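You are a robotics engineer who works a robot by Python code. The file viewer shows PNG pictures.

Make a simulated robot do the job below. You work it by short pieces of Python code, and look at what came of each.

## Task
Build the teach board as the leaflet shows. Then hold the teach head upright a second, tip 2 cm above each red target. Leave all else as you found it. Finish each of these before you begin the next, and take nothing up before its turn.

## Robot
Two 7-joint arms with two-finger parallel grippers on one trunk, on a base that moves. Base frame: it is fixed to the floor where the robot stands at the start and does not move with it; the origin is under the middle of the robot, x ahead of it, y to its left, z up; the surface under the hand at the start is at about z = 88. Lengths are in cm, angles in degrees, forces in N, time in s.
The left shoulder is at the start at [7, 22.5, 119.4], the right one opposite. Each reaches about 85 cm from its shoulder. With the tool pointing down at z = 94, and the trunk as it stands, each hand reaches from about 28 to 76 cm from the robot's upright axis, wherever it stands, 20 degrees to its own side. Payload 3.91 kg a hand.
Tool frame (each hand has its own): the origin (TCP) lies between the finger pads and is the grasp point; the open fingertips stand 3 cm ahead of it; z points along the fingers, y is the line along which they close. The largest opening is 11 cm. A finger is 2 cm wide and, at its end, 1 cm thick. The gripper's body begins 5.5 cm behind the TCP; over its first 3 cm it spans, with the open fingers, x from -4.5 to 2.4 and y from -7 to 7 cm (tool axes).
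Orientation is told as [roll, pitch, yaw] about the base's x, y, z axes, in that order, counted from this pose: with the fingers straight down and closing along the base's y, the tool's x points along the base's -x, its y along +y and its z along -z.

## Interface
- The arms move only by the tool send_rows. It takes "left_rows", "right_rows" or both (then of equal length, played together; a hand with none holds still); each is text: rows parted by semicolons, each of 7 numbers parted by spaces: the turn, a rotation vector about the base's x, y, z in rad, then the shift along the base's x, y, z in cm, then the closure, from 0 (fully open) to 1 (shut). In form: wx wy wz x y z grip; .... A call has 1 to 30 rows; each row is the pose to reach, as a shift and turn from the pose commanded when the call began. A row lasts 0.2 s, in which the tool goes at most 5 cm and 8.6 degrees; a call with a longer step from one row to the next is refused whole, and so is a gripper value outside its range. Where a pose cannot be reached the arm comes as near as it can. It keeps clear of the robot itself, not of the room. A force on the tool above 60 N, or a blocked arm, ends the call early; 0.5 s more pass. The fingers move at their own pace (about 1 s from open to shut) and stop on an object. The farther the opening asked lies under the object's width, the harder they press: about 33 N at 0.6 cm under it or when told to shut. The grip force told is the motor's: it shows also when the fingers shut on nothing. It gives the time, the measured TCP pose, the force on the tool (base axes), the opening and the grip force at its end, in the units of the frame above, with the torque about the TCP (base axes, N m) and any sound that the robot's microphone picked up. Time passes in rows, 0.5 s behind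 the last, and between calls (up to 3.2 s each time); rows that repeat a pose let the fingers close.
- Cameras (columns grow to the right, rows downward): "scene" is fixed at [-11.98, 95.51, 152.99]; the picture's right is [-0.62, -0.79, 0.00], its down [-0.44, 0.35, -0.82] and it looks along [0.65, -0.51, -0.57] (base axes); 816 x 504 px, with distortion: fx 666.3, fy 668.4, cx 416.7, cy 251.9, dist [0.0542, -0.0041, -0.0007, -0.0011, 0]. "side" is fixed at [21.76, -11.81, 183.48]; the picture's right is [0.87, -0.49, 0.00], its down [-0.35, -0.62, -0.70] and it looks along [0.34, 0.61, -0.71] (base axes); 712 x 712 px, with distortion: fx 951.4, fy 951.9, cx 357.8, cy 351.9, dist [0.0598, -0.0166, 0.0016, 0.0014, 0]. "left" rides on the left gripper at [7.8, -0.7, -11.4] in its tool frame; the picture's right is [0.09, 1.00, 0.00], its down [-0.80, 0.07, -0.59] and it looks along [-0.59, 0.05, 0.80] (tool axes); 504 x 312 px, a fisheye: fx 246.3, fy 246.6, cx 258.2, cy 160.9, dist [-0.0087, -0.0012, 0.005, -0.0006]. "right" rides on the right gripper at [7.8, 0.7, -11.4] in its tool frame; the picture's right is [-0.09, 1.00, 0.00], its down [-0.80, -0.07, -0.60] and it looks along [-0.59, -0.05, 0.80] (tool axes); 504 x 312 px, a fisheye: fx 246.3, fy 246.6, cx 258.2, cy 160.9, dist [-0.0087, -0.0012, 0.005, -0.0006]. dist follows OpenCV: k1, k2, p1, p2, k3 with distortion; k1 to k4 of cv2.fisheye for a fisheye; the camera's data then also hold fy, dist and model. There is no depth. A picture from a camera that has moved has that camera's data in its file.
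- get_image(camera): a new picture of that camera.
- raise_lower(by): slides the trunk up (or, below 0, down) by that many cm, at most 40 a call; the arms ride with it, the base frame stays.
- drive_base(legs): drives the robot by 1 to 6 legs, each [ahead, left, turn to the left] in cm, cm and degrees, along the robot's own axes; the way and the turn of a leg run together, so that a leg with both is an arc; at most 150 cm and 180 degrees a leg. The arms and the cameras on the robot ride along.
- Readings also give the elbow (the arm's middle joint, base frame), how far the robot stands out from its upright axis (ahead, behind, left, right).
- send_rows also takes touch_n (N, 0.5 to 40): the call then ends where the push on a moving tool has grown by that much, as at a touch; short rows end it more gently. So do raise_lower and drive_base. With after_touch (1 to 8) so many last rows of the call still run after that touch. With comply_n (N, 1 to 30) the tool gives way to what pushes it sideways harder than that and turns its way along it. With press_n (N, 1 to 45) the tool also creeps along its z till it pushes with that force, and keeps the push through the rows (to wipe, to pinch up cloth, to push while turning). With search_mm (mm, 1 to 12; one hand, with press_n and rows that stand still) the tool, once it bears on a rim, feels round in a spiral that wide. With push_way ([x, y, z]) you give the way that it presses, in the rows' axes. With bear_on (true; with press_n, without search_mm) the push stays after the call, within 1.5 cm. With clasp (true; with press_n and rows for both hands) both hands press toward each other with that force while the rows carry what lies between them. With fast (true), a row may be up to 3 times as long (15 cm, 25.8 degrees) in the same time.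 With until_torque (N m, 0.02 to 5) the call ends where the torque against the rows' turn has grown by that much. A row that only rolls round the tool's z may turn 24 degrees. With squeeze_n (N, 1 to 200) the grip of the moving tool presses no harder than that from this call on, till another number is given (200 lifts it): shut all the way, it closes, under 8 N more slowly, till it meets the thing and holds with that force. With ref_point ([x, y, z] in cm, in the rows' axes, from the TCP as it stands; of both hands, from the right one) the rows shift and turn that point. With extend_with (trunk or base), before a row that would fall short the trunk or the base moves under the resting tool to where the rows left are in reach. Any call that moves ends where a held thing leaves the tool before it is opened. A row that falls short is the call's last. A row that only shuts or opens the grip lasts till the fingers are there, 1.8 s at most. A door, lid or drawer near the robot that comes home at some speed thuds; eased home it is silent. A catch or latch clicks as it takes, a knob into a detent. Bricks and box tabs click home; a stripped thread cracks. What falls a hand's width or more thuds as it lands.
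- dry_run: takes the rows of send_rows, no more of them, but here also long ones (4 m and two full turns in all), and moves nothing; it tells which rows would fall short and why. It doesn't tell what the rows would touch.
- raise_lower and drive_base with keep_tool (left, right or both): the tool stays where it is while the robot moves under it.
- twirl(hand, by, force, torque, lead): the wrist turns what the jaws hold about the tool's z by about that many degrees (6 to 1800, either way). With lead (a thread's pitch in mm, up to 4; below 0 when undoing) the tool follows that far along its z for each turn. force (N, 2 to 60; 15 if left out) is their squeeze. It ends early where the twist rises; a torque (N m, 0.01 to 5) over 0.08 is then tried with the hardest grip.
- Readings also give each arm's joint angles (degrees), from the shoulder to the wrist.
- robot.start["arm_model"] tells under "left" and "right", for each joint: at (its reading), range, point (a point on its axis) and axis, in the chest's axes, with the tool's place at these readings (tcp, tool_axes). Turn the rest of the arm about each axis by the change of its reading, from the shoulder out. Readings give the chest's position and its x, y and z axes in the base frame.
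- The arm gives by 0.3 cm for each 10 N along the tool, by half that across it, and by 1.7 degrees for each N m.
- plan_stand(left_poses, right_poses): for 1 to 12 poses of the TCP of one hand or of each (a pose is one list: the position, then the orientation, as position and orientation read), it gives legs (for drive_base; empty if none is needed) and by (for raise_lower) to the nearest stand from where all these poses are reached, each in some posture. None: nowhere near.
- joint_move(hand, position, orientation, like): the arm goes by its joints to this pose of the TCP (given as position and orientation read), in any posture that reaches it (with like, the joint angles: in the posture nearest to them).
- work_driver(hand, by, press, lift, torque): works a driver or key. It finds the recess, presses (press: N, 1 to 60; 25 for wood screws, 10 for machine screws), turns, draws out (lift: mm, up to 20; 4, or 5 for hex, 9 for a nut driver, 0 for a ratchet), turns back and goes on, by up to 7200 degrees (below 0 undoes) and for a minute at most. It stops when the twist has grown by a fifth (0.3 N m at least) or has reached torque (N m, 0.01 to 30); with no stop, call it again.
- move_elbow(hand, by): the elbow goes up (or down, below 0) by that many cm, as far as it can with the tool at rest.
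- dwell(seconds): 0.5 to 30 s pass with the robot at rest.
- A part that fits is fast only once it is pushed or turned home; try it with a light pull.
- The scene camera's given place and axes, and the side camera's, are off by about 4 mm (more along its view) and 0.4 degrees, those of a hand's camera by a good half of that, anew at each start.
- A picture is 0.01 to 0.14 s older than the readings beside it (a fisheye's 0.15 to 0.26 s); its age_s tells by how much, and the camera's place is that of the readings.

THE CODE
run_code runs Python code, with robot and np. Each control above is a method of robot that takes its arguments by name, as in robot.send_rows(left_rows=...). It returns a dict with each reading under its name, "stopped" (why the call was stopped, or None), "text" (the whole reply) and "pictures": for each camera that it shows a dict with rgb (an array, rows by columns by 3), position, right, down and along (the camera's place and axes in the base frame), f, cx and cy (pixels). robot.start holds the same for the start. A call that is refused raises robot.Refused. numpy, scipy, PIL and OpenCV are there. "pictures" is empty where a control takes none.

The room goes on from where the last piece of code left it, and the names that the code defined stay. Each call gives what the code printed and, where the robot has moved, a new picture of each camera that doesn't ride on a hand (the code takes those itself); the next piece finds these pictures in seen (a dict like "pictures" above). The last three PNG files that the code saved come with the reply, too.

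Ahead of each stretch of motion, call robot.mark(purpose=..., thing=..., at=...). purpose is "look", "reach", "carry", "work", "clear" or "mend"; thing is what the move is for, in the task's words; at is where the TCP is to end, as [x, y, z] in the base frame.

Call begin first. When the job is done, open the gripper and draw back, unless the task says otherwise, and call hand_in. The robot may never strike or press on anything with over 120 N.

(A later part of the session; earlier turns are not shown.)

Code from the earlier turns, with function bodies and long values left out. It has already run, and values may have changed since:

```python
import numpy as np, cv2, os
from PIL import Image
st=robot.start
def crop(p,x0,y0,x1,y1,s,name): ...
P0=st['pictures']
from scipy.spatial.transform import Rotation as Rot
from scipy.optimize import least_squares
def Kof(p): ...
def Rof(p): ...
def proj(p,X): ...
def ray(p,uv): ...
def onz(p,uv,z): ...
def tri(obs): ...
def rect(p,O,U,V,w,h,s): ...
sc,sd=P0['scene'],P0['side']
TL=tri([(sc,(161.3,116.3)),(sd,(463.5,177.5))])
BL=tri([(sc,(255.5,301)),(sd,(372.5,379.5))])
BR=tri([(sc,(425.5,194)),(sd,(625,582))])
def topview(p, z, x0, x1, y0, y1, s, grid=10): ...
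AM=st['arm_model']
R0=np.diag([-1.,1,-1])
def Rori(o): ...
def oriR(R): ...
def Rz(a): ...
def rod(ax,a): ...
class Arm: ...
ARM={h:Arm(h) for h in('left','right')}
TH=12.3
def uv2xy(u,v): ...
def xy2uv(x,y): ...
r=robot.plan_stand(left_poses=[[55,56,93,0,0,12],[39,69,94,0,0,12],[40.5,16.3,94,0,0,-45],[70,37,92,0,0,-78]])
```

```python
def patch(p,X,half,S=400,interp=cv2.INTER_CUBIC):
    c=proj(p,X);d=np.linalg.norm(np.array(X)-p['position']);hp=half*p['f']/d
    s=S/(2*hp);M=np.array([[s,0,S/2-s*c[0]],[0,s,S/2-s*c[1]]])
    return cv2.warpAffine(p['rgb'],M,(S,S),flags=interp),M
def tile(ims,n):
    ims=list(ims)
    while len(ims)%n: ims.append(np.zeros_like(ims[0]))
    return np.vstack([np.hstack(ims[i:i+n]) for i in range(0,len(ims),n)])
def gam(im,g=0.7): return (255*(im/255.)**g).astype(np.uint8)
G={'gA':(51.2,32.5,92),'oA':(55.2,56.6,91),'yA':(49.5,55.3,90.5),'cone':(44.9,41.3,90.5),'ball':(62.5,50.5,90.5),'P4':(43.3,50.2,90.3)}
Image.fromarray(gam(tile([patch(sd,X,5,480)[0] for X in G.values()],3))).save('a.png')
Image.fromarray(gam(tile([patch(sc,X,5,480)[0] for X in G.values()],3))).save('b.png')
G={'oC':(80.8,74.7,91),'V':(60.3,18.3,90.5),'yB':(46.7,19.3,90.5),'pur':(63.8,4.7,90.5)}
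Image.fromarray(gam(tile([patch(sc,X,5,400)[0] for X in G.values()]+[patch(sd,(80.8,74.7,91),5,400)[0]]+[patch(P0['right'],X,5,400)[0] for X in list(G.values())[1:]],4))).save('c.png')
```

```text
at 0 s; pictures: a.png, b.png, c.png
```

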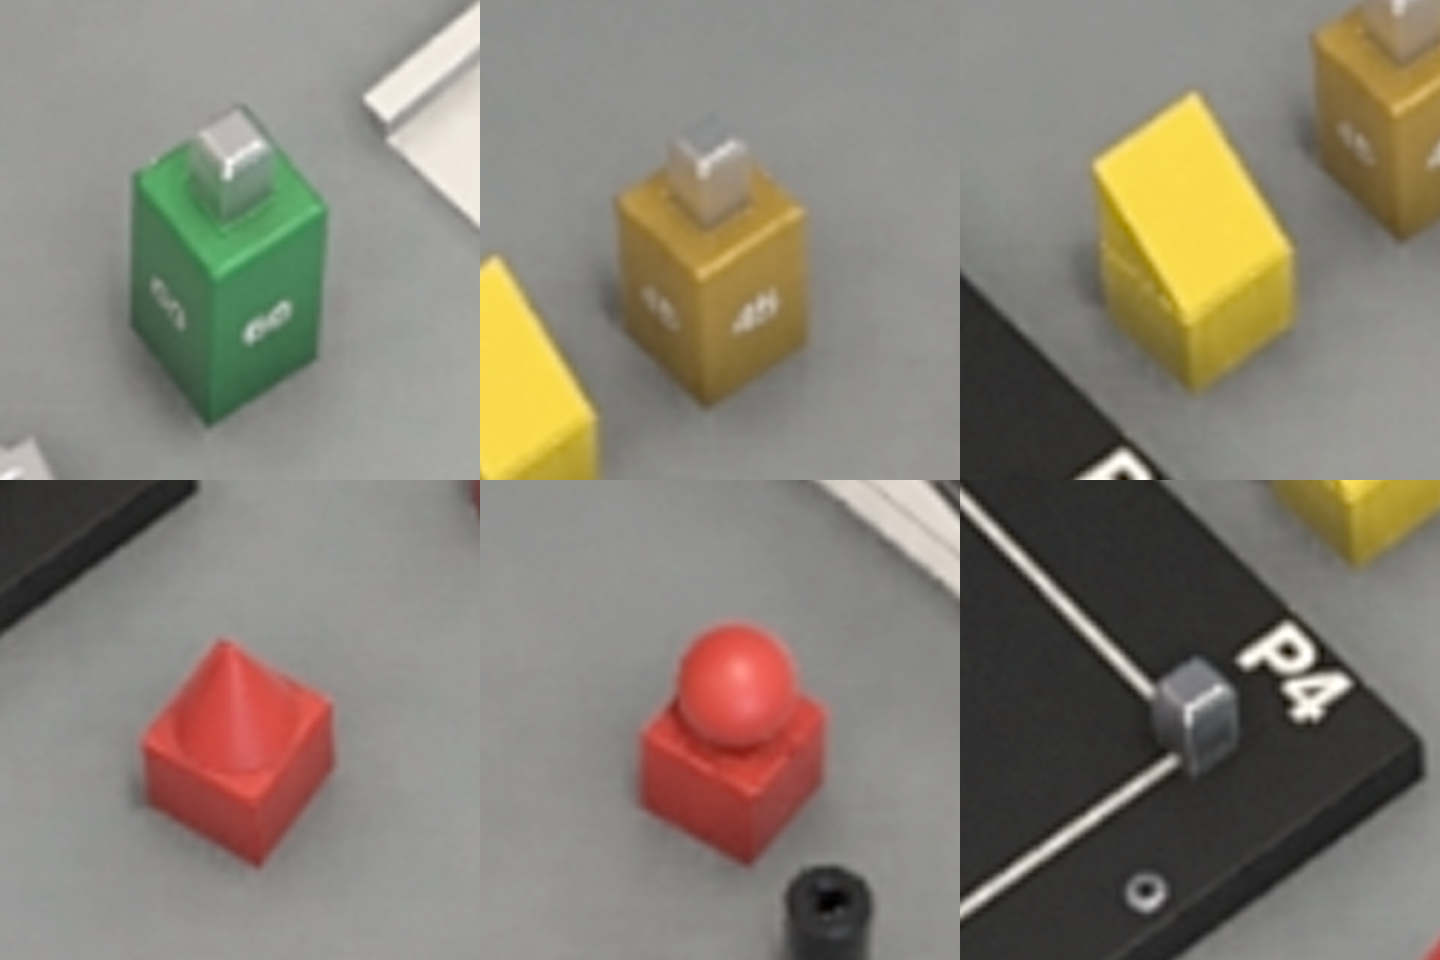

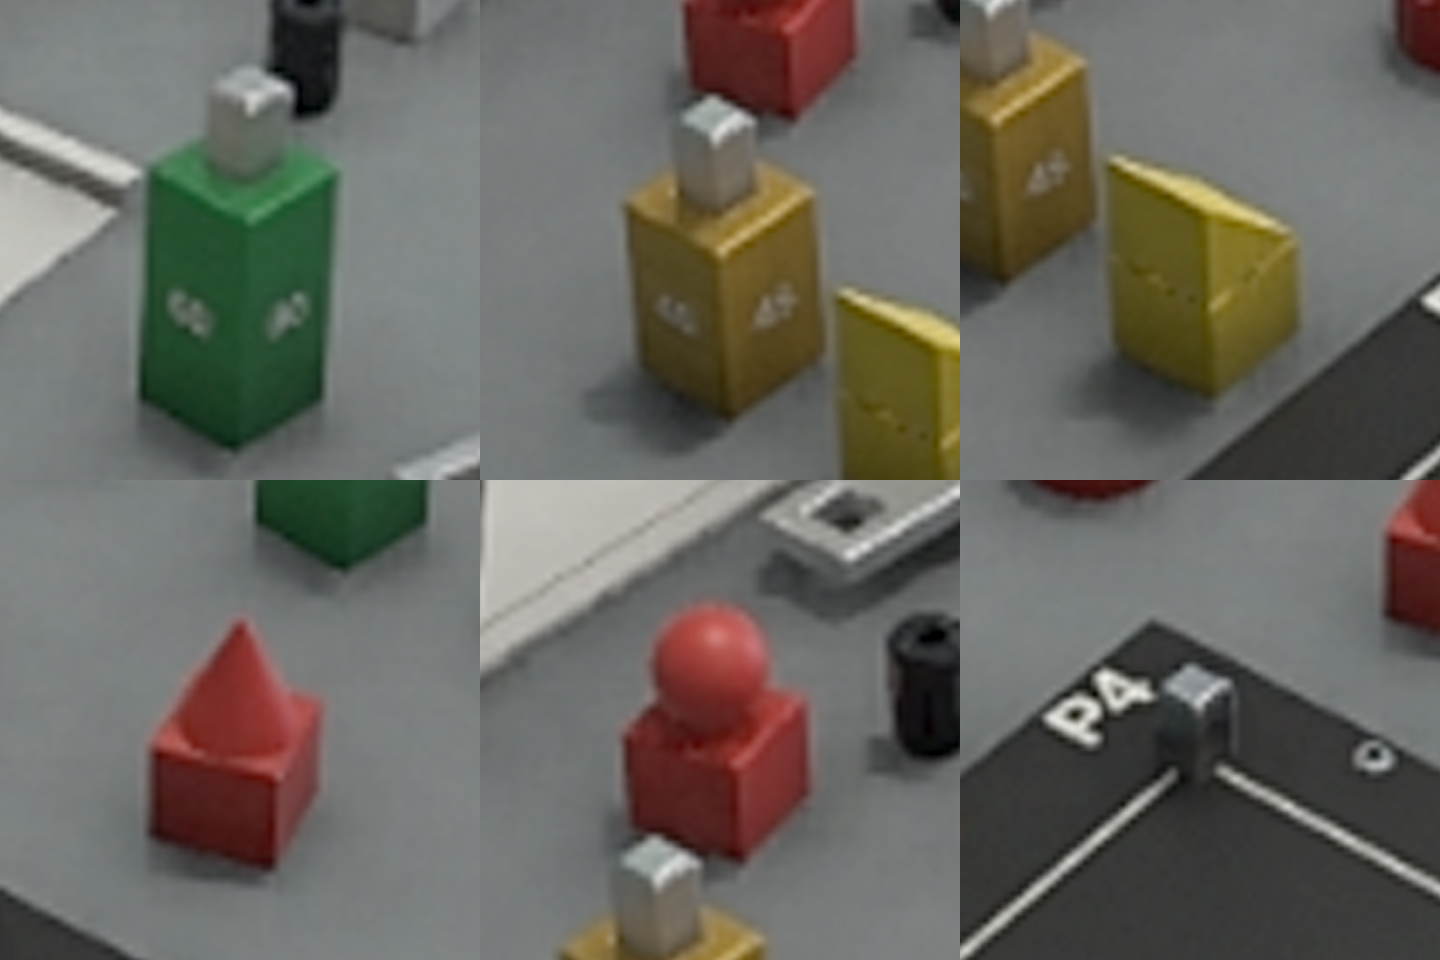

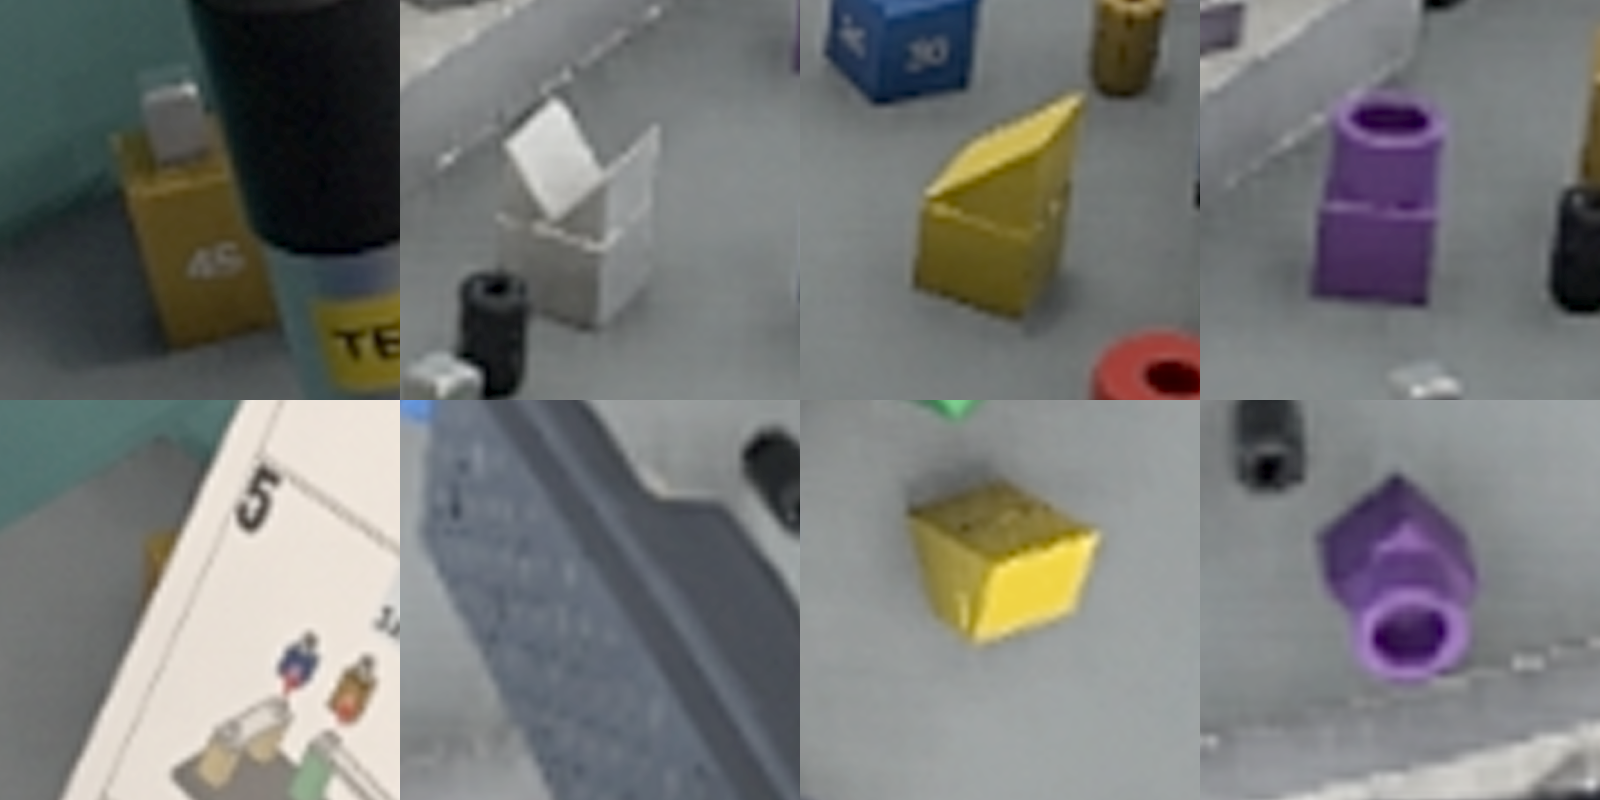

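```python
from scipy.spatial import ConvexHull
from scipy.ndimage import map_coordinates, gaussian_filter1d
def box(wx,wy,z0,z1,cx=0,cy=0,wx1=None,wy1=None):
    wx1=wx if wx1 is None else wx1;wy1=wy if wy1 is None else wy1
    s=[(-1,-1),(1,-1),(1,1),(-1,1)]
    V=[[cx+a*wx/2,cy+b*wy/2,z0] for a,b in s]+[[cx+a*wx1/2,cy+b*wy1/2,z1] for a,b in s]
    E=[(0,1),(1,2),(2,3),(3,0),(4,5),(5,6),(6,7),(7,4),(0,4),(1,5),(2,6),(3,7)]
    return dict(V=np.array(V,float),E=E,w=1.0)
def cyl(r0,r1,z0,z1,n=16):
    a=np.arange(n)*2*np.pi/n
    V=np.r_[np.c_[r0*np.cos(a),r0*np.sin(a),np.full(n,z0)],np.c_[r1*np.cos(a),r1*np.sin(a),np.full(n,z1)]]
    return dict(V=V,E=[],w=0)
def sph(r,z):
    k=np.arange(60)+.5;ph=np.arccos(1-2*k/60);t=np.pi*(1+5**.5)*k
    return dict(V=np.c_[r*np.sin(ph)*np.cos(t),r*np.sin(ph)*np.sin(t),z+r*np.cos(ph)],E=[],w=0)
def W(s,w): s=dict(s);s['w']=w;return s
DIM=dict(w=2.8,peg=1.2,ph=1.8,hb=2.2,wedge=2.2,lt=0.5)
def model(kind,D=None):
    D=D or DIM;w=D['w'];hb=D['hb']
    if kind in('g','o','b'):
        h={'g':6,'o':4.5,'b':3}[kind]
        return [box(w,w,0,h),W(box(D['peg'],D['peg'],h,h+D['ph']),0)]
    if kind=='y':  # high edge at local +x
        s=box(w,w,0,hb);s['V'][[5,6],2]+=D['wedge'];return [s]
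    if kind=='cone': return [box(w,w,0,hb),cyl(1.3,.05,hb,hb+2.7)]
    if kind=='ball': return [box(w,w,0,hb),sph(1.25,hb+1.2)]
    if kind=='pur': return [box(w,w,0,hb),cyl(1.35,1.35,hb,hb+2.0)]
    if kind=='V':  # groove along local y
        a=box(w/2,w,hb,hb+.3,cx=-w/4);a['V'][[4,7],2]=hb+2.0;b=box(w/2,w,hb,hb+.3,cx=w/4);b['V'][[5,6],2]=hb+2.0
        a['E']=[(4,5),(6,7),(7,4),(0,4),(3,7)];b['E']=[(4,5),(6,7),(5,6),(1,5),(2,6)]
        c=box(w,w,0,hb);c['E']=c['E'][:4]+c['E'][8:]
        return [c,a,b]
    if kind[0]=='L':
        L=float(kind[1:]);return [box(L+w,w,0,D['lt'])]
def place(m,R,t): return [dict(s,V=s['V']@R.T+t) for s in m]
def hidden(C,X,solids,eps=0.03):
    hid=np.zeros(len(X),bool);D=C-X
    for s in solids:
        eq=s.get('eq')
        if eq is None: eq=ConvexHull(s['V']).equations
        a=X@eq[:,:3].T+eq[:,3]+eps;b=D@eq[:,:3].T
        with np.errstate(divide='ignore',invalid='ignore'): t=-a/b
        t0=np.max(np.where(b<0,t,0),1);t1=np.min(np.where(b>0,t,1),1)
        hid|=(t0<t1)&~((np.abs(b)<1e-12)&(a>0)).any(1)
    return hid
def feat(p):
    if '_f' not in p:
        a=p['rgb'].astype(np.float32);Y=a@np.array([.3,.59,.11],np.float32)
        p['_f']=np.stack([Y,a[...,0]-Y,a[...,2]-Y,a[...,1]-Y],0)
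    return p['_f']
def measure(p,solids,occ=(),rng=3.0,seg=10,wl=0.5,mask=None,silonly=False):
    F=feat(p);out=[];allsol=[dict(s,eq=ConvexHull(s['V']).equations) for s in list(solids)+list(occ)]
    H,Wd=p['rgb'].shape[:2];offs=np.arange(-rng-2,rng+2.01,0.25)
    for si,s in enumerate(solids):
        if s['w']==0:continue
        for (i,j) in s['E']:
            A,B=s['V'][i],s['V'][j];L=np.linalg.norm(proj(p,A)-proj(p,B))
            if L<5 or L>2000:continue
            n=int(L);t=(np.arange(n)+.5)/n;t=t[(t*L>1.5)&((1-t)*L>1.5)]
            X=A+t[:,None]*(B-A);vis=~hidden(p['position'],X,allsol);uv=proj(p,X)
            vis&=(uv[:,0]>3)&(uv[:,0]<Wd-4)&(uv[:,1]>3)&(uv[:,1]<H-4)
            if mask is not None: vis&=mask(X,uv)
            tg=proj(p,X+1e-3*(B-A))-uv;tg/=np.linalg.norm(tg,axis=1,keepdims=True);nr=np.c_[-tg[:,1],tg[:,0]]
            # silhouette?
            e=np.cross(B-A,X[len(X)//2]-p['position']);e/=np.linalg.norm(e);sd_=(s['V']-A)@e;sil=(sd_.max()<1e-4)or(sd_.min()>-1e-4)
            if silonly and not sil: continue
            idx=np.where(vis)[0]
            if len(idx)<3:continue
            for run in np.split(idx,np.where(np.diff(idx)>1)[0]+1):
                if len(run)<3:continue
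                for g in np.array_split(run,max(1,int(round(len(run)/seg)))):
                    Q=uv[g][:,None,:]+offs[None,:,None]*nr[g][:,None,:]
                    pr=np.stack([map_coordinates(F[c],[Q[...,1],Q[...,0]],order=1,mode='nearest').mean(0) for c in range(4)])
                    gr=gaussian_filter1d(pr,2.4,axis=1,order=1)*4;gr[0]*=wl
                    m=np.linalg.norm(gr,axis=0);sco=m*np.exp(-.5*(offs/(rng*.9))**2)
                    pk=[k for k in range(4,len(offs)-4) if m[k]>=m[k-1] and m[k]>m[k+1] and abs(offs[k])<=rng]
                    if not pk:continue
                    k=max(pk,key=lambda k:sco[k])
                    if m[k]<1.5:continue
                    o=offs[k]+.25*.5*(m[k-1]-m[k+1])/(m[k-1]-2*m[k]+m[k+1])
                    tm=t[g].mean();Xm=A+tm*(B-A);nm=nr[g].mean(0)
                    out.append((si,i,j,tm,proj(p,Xm)+o*nm,nm,s['w']*(1 if sil else .4)*min(1,m[k]/8)*np.sqrt(len(g)/seg)))
    return out
def resid(p,solids,M):
    if not M:return np.zeros(0)
    X=np.array([solids[m[0]]['V'][m[1]]*(1-m[3])+solids[m[0]]['V'][m[2]]*m[3] for m in M])
    return ((proj(p,X)-np.array([m[4] for m in M]))*np.array([m[5] for m in M])).sum(1)*np.array([m[6] for m in M])
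def fit(fn,x0,sig,rngs=(5,3,2,1.5),**kw):
    # fn(x) -> list of (picture, solids, occluders)
    x=np.array(x0,float);x0=x.copy();sig=np.array(sig,float)
    for rg in rngs:
        Ms=[measure(p,s,o,rg,**kw) for p,s,o in fn(x)]
        f=lambda x:np.concatenate([resid(p,s,M) for (p,s,o),M in zip(fn(x),Ms)]+[.3*(x-x0)/sig])
        r=least_squares(f,x,loss='soft_l1',f_scale=.3,x_scale=sig);x=r.x
    n=sum(len(M) for M in Ms);rms=np.sqrt(np.mean(r.fun[:n]**2)) if n else 9
    sdv=np.sqrt(np.diag(np.linalg.pinv(r.jac.T@r.jac)))*max(rms,.15)
    return x,dict(n=n,rms=round(rms,2),sd=np.round(sdv,3),Ms=Ms)
def overlay(p,solids,X,half,S=400,occ=(),M=None,g=0.7):
    im,T=patch(p,X,half,S);im=gam(im,g).copy();al=list(solids)+list(occ)
    for s in solids:
        for i,j in s['E']:
            t=np.linspace(0,1,25);P=s['V'][i]+t[:,None]*(s['V'][j]-s['V'][i]);v=~hidden(p['position'],P,al)
            uv=proj(p,P)@T[:,:2].T+T[:,2]
            for k in range(24):
                if v[k] and v[k+1]: cv2.line(im,tuple(np.round(uv[k]*16).astype(int).tolist()),tuple(np.round(uv[k+1]*16).astype(int).tolist()),(255,0,255) if s['w'] else (0,255,255),1,cv2.LINE_AA,4)
    for m in (M or []):
        uv=m[4]@T[:,:2].T+T[:,2];cv2.circle(im,tuple(np.round(uv).astype(int).tolist()),2,(0,255,0),-1)
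    return im
ZT=88.15
rc=P0['right']
init={'gA':('g',51.2,32.5,5),'oA':('o',55.2,56.6,15),'yA':('y',49.5,55.3,97),'cone':('cone',44.9,41.3,-35),'ball':('ball',62.5,50.6,-30)}
ims=[];PART={}
for n,(k,x,y,a) in init.items():
    def fn(v):
        D=dict(DIM,w=v[4],hb=v[5],wedge=v[6]);s=place(model(k,D),Rz(v[3]),v[:3]);return [(sc,s,()),(sd,s,())]
    v,inf=fit(fn,[x,y,ZT,a,2.8,2.2,2.2],[1,1,1,20,.3,.3,.5],rngs=(4,3,2,1.5,1.5));print(n,np.round(v,2),inf['n'],inf['rms'],inf['sd'])
    PART[n]=dict(k=k,x=v[0],y=v[1],a=v[3])
    for (p,s,o),M in zip(fn(v),inf['Ms']): ims.append(overlay(p,s,v[:3]+[0,0,3],5,360,M=M))
Image.fromarray(tile(ims,4)).save('a.png')
```

```text
gA [51.01 32.65 87.92  4.87  2.77  2.2   2.2 ] 34 0.29 [0.015 0.019 0.041 1.042 0.016 0.294 0.49 ]
oA [55.03 56.65 87.81 11.24  2.74  2.2   2.2 ] 28 0.23 [0.013 0.014 0.026 1.119 0.015 0.228 0.38 ]
yA [ 49.37  55.29  87.95 103.64   2.74   2.58   2.51] 29 0.21 [0.012 0.015 0.029 0.717 0.019 0.056 0.063]
cone [ 44.86  41.38  88.01 -61.27   2.78   2.41   2.2 ] 25 0.19 [0.011 0.013 0.026 0.642 0.018 0.043 0.309]
ball [ 62.74  50.84  88.26 -29.57   3.21   2.06   2.2 ] 16 0.42 [0.046 0.058 0.114 1.973 0.095 0.228 0.692]
at 0 s; pictures: a.png
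```

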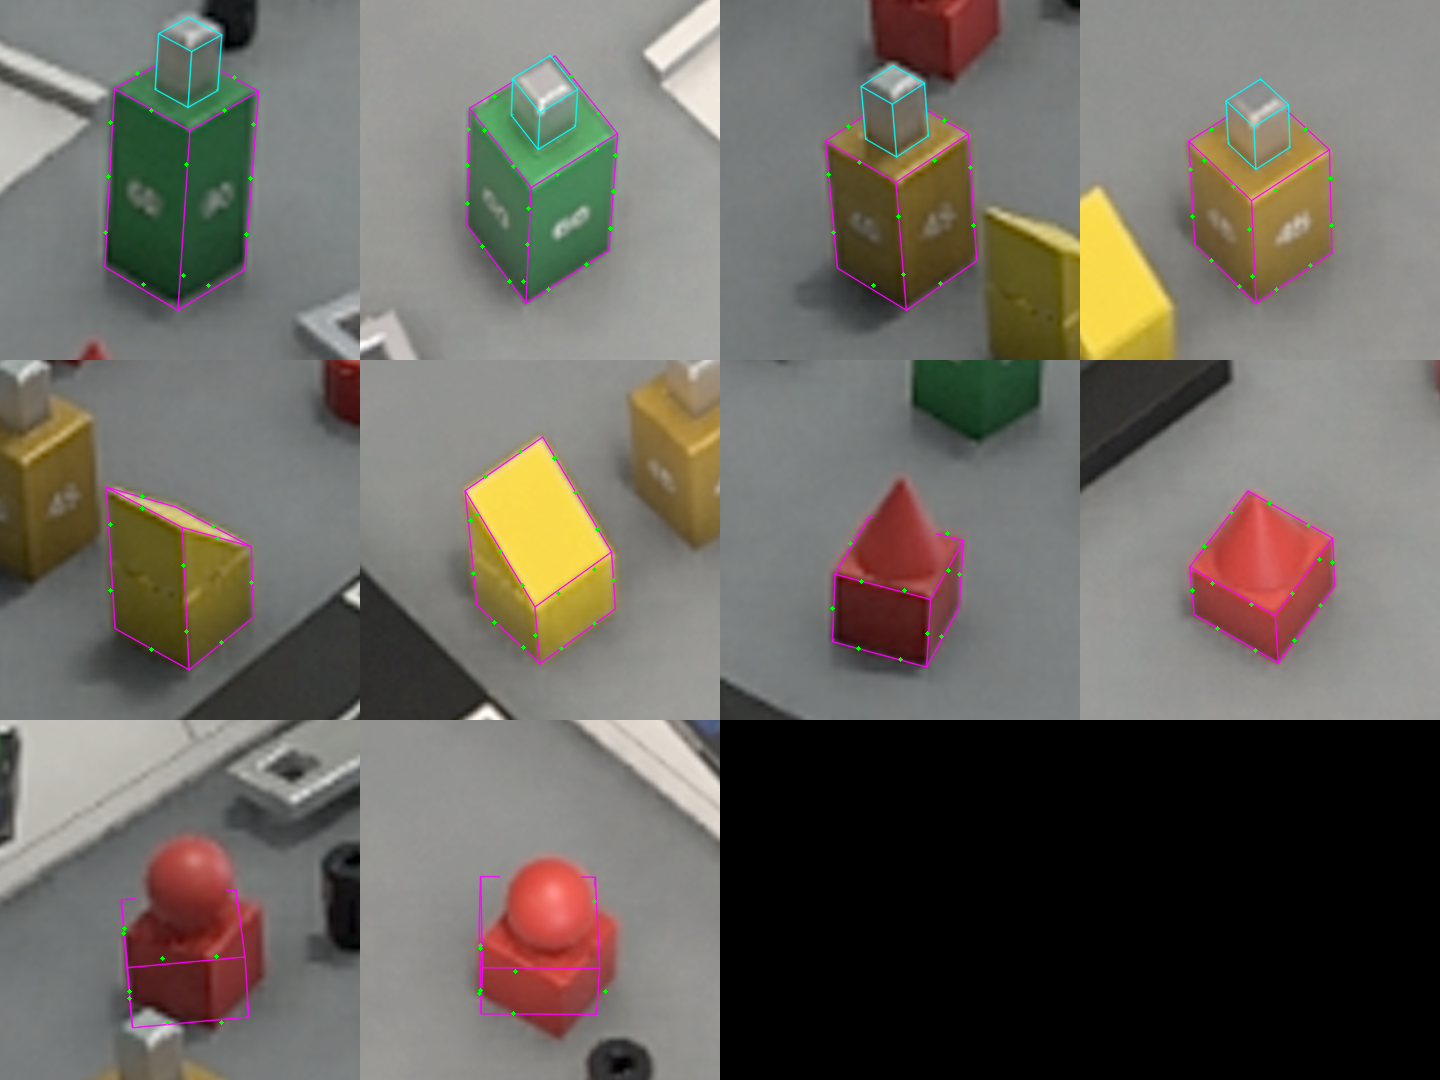

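```python
DIM.update(hb=2.45,wedge=2.55);ZT=88.0
def multifit(k,x,y,cams,yaws,z=ZT,sz=.05):
    best=None
    for a in yaws:
        def fn(v):
            s=place(model(k),Rz(v[3]),v[:3]);return [(c,s,()) for c in cams]
        v,inf=fit(fn,[x,y,z,a],[1,1,sz,20],rngs=(4,3,2,1.5,1.5))
        q=sum(m[6]*np.exp(-(r/m[6]/.6)**2) for (p,s,o),M in zip(fn(v),inf['Ms']) for m,r in zip(M,resid(p,s,M)))
        if best is None or q>best[0]:best=(q,v,inf,fn(v))
    return best
ims=[]
Y4=range(0,90,15)
todo=[('ball','ball',62.5,50.6,[sc,sd],Y4),('gB','g',40.5,16.3,[sc],Y4),('gBr','g',40.2,16.6,[rc],Y4),('oB','o',62.5,-3.3,[sc],Y4),('oBr','o',62,-3,[rc],Y4),('oC','o',81.2,74.5,[sc],Y4),
('bA','b',55,13.5,[sc],Y4),('bB','b',53.3,3,[sc],Y4),('bBr','b',52.8,3.5,[rc],Y4),('bC','b',61,-22.5,[sc],Y4),('bD','b',69,-23,[sc],Y4),('yB','y',47.3,19,[sc],range(150,260,15)),('yBr','y',46.5,19.4,[rc],range(150,260,15)),('pur','pur',64.6,4.5,[sc],Y4),('purr','pur',63.8,4.7,[rc],Y4),('V','V',60.8,18,[sc],range(-30,60,15))]
for n,k,x,y,cams,ys in todo:
    q,v,inf,L=multifit(k,x,y,cams,ys);print(n,np.round(v,2),inf['n'],inf['rms'],inf['sd'])
    PART[n]=dict(k=k,x=v[0],y=v[1],a=v[3])
    p,s,o=L[0];ims.append(overlay(p,s,v[:3]+[0,0,3],5,330,M=inf['Ms'][0]))
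Image.fromarray(tile(ims,4)).save('a.png')
ims=[]
for n,k,x,y,a,z in [('LS','L8',41.2,31.3,-5,88),('LM','L10',65,34.3,103,89),('LL','L12',69.8,37.3,100,89)]:
    def fn(v):
        s=place(model(k,dict(DIM,lt=v[4])),Rz(v[3]),v[:3]);return [(c,s,()) for c in (sc,sd)]
    v,inf=fit(fn,[x,y,z,a,.5],[1,1,1,10,.2],rngs=(5,4,3,2,1.5,1.5),wl=1);print(n,np.round(v,2),inf['n'],inf['rms'],inf['sd'])
    PART[n]=dict(k=k,x=v[0],y=v[1],a=v[3],z=v[2])
    for (p,s,o),M in zip(fn(v),inf['Ms']): ims.append(overlay(p,s,v[:3],9,520,M=M))
Image.fromarray(tile(ims[::2]+ims[1::2],3)).save('b.png')
```

```text
ball [62.82 50.45 87.91 25.69] 21 0.2 [0.017 0.016 0.026 0.958]
gB [40.81 15.92 88.   46.  ] 15 0.16 [0.036 0.053 0.026 0.586]
gBr [39.86 16.19 87.99 48.68] 13 0.17 [0.014 0.022 0.028 1.086]
oB [62.69 -2.89 88.   38.71] 11 0.15 [0.048 0.062 0.025 0.657]
oBr [61.57 -2.6  88.   45.37] 9 0.18 [0.036 0.021 0.031 2.933]
oC [ 80.76  74.78  87.99 -11.45] 12 0.15 [0.058 0.02  0.026 0.724]
bA [54.84 13.87 87.99 69.64] 9 0.19 [0.054 0.062 0.032 2.277]
bB [53.43  3.39 88.   56.55] 8 0.25 [0.076 0.096 0.041 2.131]
bBr [52.35  3.67 88.   61.24] 10 0.35 [0.057 0.039 0.058 6.56 ]
bC [ 60.64 -22.09  88.     2.8 ] 9 0.19 [0.056 0.087 0.032 2.83 ]
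bD [ 68.81 -22.75  88.    34.43] 12 0.1 [0.052 0.072 0.025 1.108]
yB [ 47.05  19.05  88.   202.7 ] 13 0.2 [0.045 0.067 0.034 1.07 ]
yBr [ 46.05  19.52  88.   197.7 ] 9 0.15 [0.017 0.022 0.025 1.367]
pur [64.57  4.53 88.   39.86] 10 0.07 [0.048 0.056 0.025 1.184]
purr [63.51  4.77 88.   40.63] 7 0.19 [0.041 0.026 0.032 3.757]
V [60.54 18.89 88.   19.63] 13 0.14 [0.045 0.052 0.025 0.915]
LS [40.95 31.45 88.64 -4.97  0.1 ] 59 0.3 [0.023 0.01  0.022 0.148 0.031]
LM [6.5000e+01 3.4140e+01 8.9640e+01 1.0435e+02 2.0000e-02] 76 0.29 [0.024 0.025 0.043 0.137 0.029]
LL [6.937e+01 3.715e+01 8.964e+01 9.979e+01 1.000e-02] 84 0.22 [0.019 0.02  0.032 0.086 0.018]
at 0 s; pictures: a.png, b.png
```

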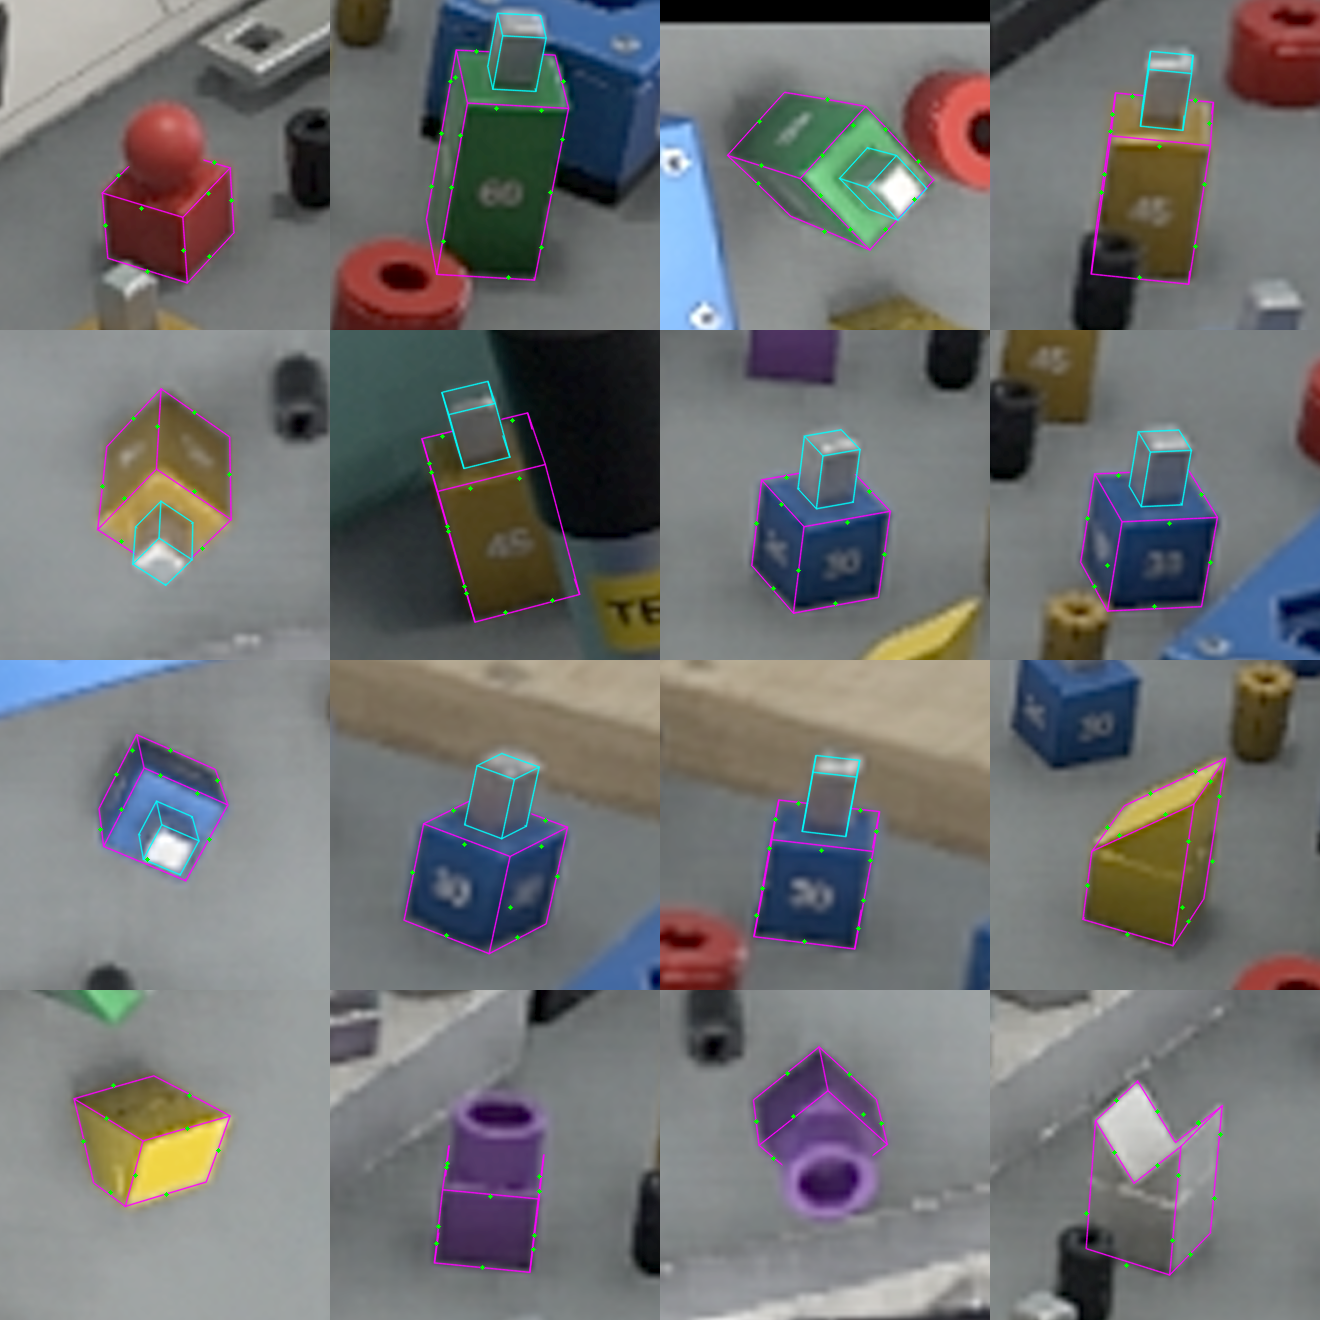

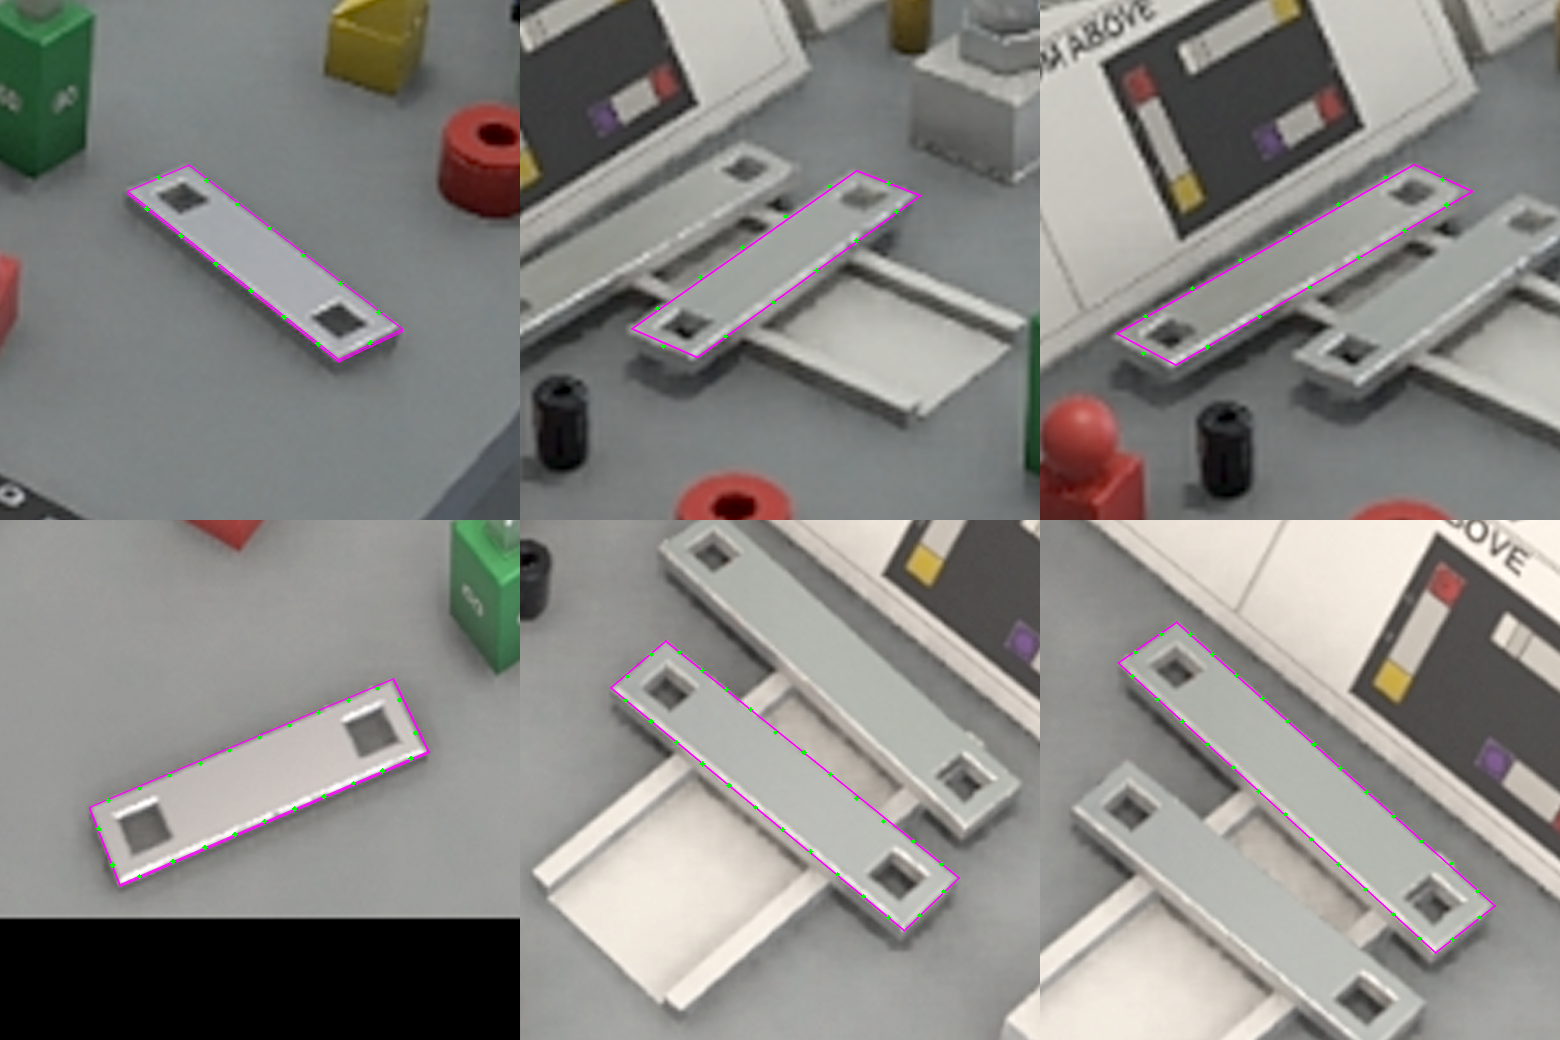

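```python
for uv in [(0,191),(60,247),(120,303),(200,380)]:
    print('wall-floor',xy2uv(*onz(sd,uv,0)[:2]))
for uv in [(1120/3,428/3),(1430/3,400/3)]:
    print('wall-floor L',xy2uv(*onz(P0['left'],uv,0)[:2]))
X,e=tri([(sc,(90,293.5)),(sd,(416.5,262))]);print('corner',X,xy2uv(*X[:2]),e)
X,e=tri([(sc,(169,232)),(sd,(327.5,241))]);print('head top',X,xy2uv(*X[:2]),e)
X,e=tri([(sc,(195,332)),(sd,(331,338))]);print('head base',X,xy2uv(*X[:2]),e)
for n,p in PART.items(): print(n,np.round(xy2uv(p['x'],p['y']),1),round(p['a']-TH,1))
print(xy2uv(*TL[0][:2]),xy2uv(*BL[0][:2]),xy2uv(*BR[0][:2]))
a=gam(np.array(Image.fromarray(sc['rgb'][200:370,70:270]).resize((1000,850),Image.LANCZOS)),.6)
b=gam(np.array(Image.fromarray(sd['rgb'][210:380,290:450]).resize((800,850),Image.LANCZOS)),.8)
Image.fromarray(np.hstack([a,b])).save('a.png')
Image.fromarray(gam(np.array(Image.fromarray(sc['rgb'][0:350,600:816]).resize((216*4,1400),Image.LANCZOS)),.5)).save('b.png')
```

```text
wall-floor [101.41308766 250.97584969]
wall-floor [101.5039209  212.91148694]
wall-floor [101.6129149  179.24968196]
wall-floor [101.30141921 139.38635098]
wall-floor L [101.87796792 116.27603193]
wall-floor L [101.83408567 221.88681049]
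corner [85.97712426 83.85972939 87.3314554 ] [101.8682393   63.61903748] [array([-0.3, -0.2]), array([-0.1,  0.3])]
head top [ 66.04333278  75.17531772 105.43508575] [80.54197298 59.38047479] [array([-0.1, -0.1]), array([-0. ,  0.1])]
head base [66.09292402 74.9724528  87.98881904] [80.54720949 59.17170208] [array([0.4, 0.4]), array([ 0.2, -0.5])]
gA [56.8 21. ] -7.4
oA [65.8 43.6] -1.1
yA [60.  43.5] 91.3
cone [52.6 30.9] -73.6
ball [72.1 35.9] 13.4
gB [43.3  6.9] 33.7
gBr [42.4  7.3] 36.4
oB [ 60.6 -16.2] 26.4
oBr [ 59.6 -15.7] 33.1
oC [94.8 55.9] -23.8
bA [56.5  1.9] 57.3
bB [52.9 -8.1] 44.3
bBr [51.9 -7.6] 48.9
bC [ 54.5 -34.5] -9.5
bD [ 62.4 -36.9] 22.1
yB [50.   8.6] 190.4
yBr [49.1  9.3] 185.4
pur [64.1 -9.3] 27.6
purr [63.1 -8.9] 28.3
V [63.2  5.6] 7.3
LS [46.7 22. ] -17.3
LM [70.8 19.5] 92.1
LL [75.7 21.5] 87.5
[94.37183961 49.15853859] [79.38886952 49.07726397] [79.46354463  6.95207105]
at 0 s; pictures: a.png, b.png
```

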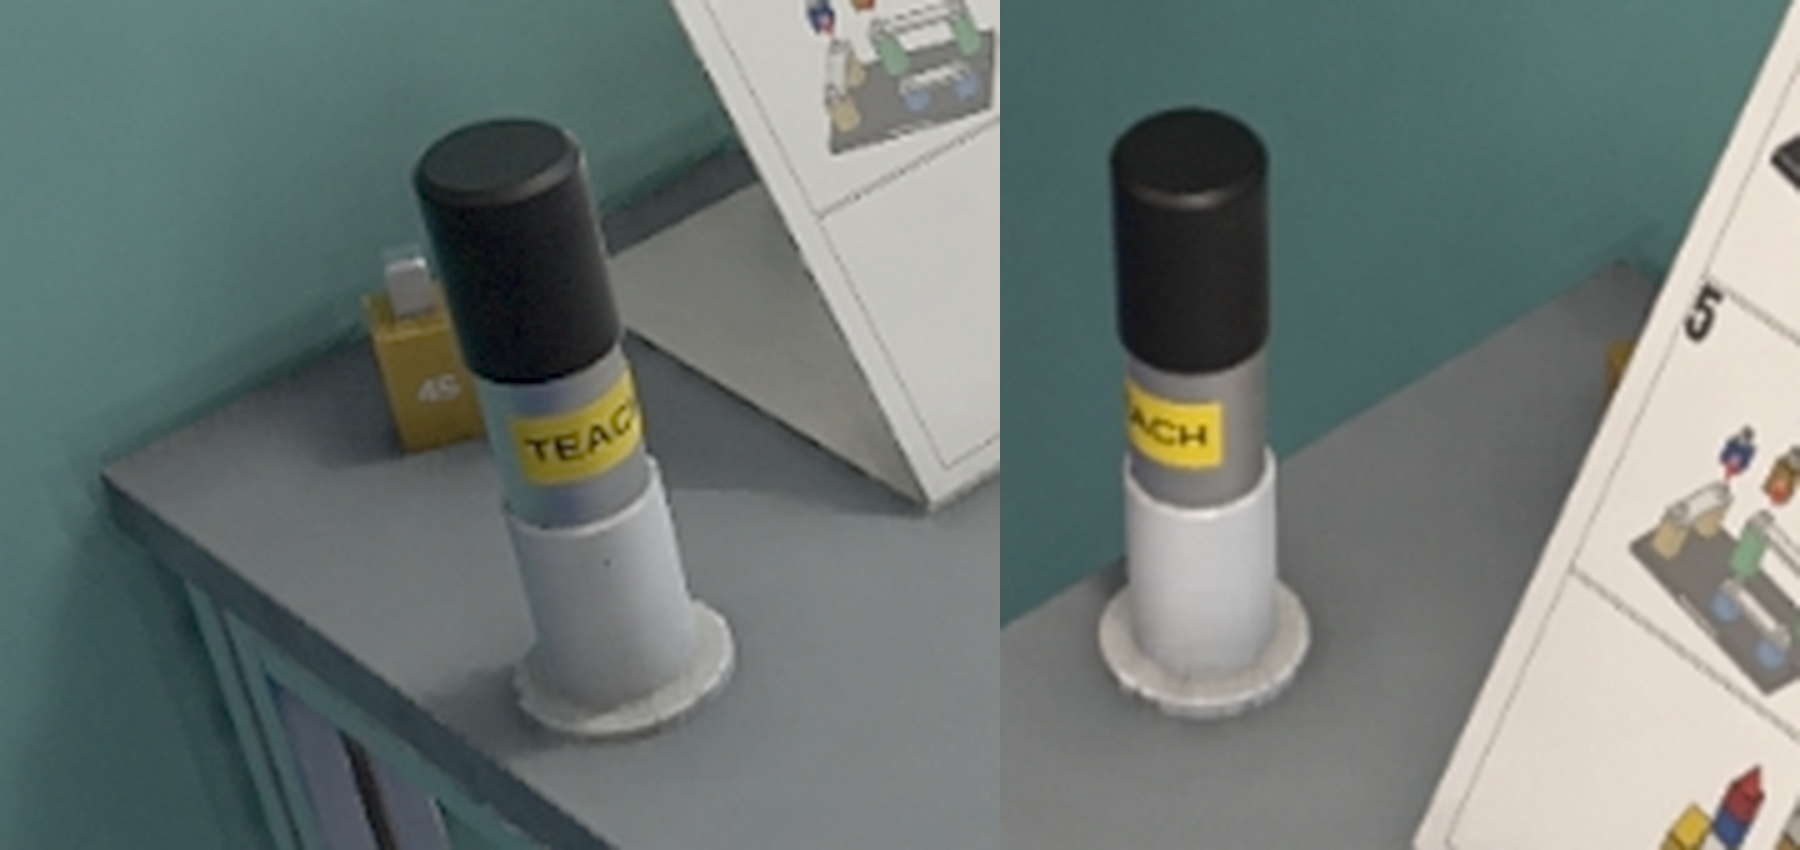

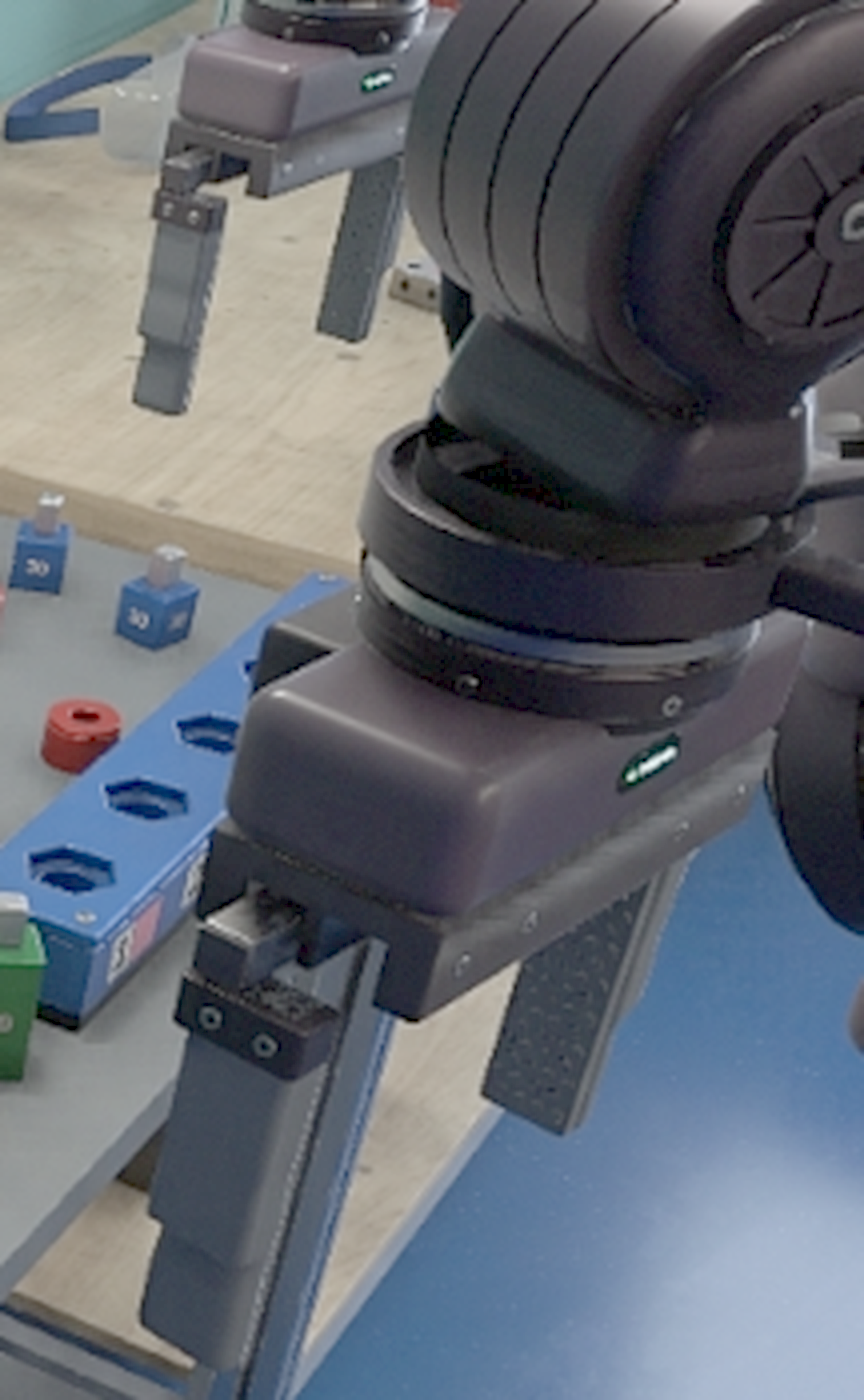

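```python
def pose(r,h): return np.array(r[h+'_position'],float),Rori(r[h+'_orientation'])
def fingers(gap):
    out=[]
    for s in(-1,1):
        out.append(box(2,1,0.3,3,cy=s*(gap/2+.5)));out.append(box(2,1.5,-4.5,.3,cy=s*(gap/2+.75)))
    return out
def gripper(gap):
    return fingers(gap)+[box(4.2,11.0,-7,-5.5),box(4.8,11.6,-9.7,-7),box(2.1,5,-9.7,-6.5,cx=-3.45),box(7,7,-13,-9.7),box(3,3,-14,-11,cx=8.5)]
p,R=pose(st,'left');g=place(gripper(11),R,p)
a=overlay(sc,g,p+[0,0,6],13,1000,g=.5)
p,R=pose(st,'right');g=place(gripper(11),R,p)
b=overlay(sc,g,p+[0,0,6],13,1000,g=.5)
Image.fromarray(np.hstack([a,b])).save('a.png')
def ovfull(p,solids,s=3,g=.6,occ=()):
    im=gam(cv2.resize(p['rgb'],None,fx=s,fy=s,interpolation=cv2.INTER_CUBIC),g).copy();al=list(solids)+list(occ)
    al=[dict(q,eq=ConvexHull(q['V']).equations) for q in al]
    for q in solids:
        for i,j in q['E']:
            t=np.linspace(0,1,25);P=q['V'][i]+t[:,None]*(q['V'][j]-q['V'][i]);v=~hidden(p['position'],P,al)
            uv=(proj(p,P)+.5)*s-.5
            for k in range(24):
                if v[k] and v[k+1] and np.abs(uv[k:k+2]).max()<5000: cv2.line(im,tuple(np.round(uv[k]*16).astype(int).tolist()),tuple(np.round(uv[k+1]*16).astype(int).tolist()),(255,0,255) if q['w'] else (0,255,255),1,cv2.LINE_AA,4)
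    return im
Image.fromarray(ovfull(rc,g[:-3])).save('b.png')
p,R=pose(st,'left');g=place(gripper(11),R,p)
Image.fromarray(ovfull(P0['left'],g[:-3])).save('c.png')
```

```text
at 0 s; pictures: a.png, b.png, c.png
```

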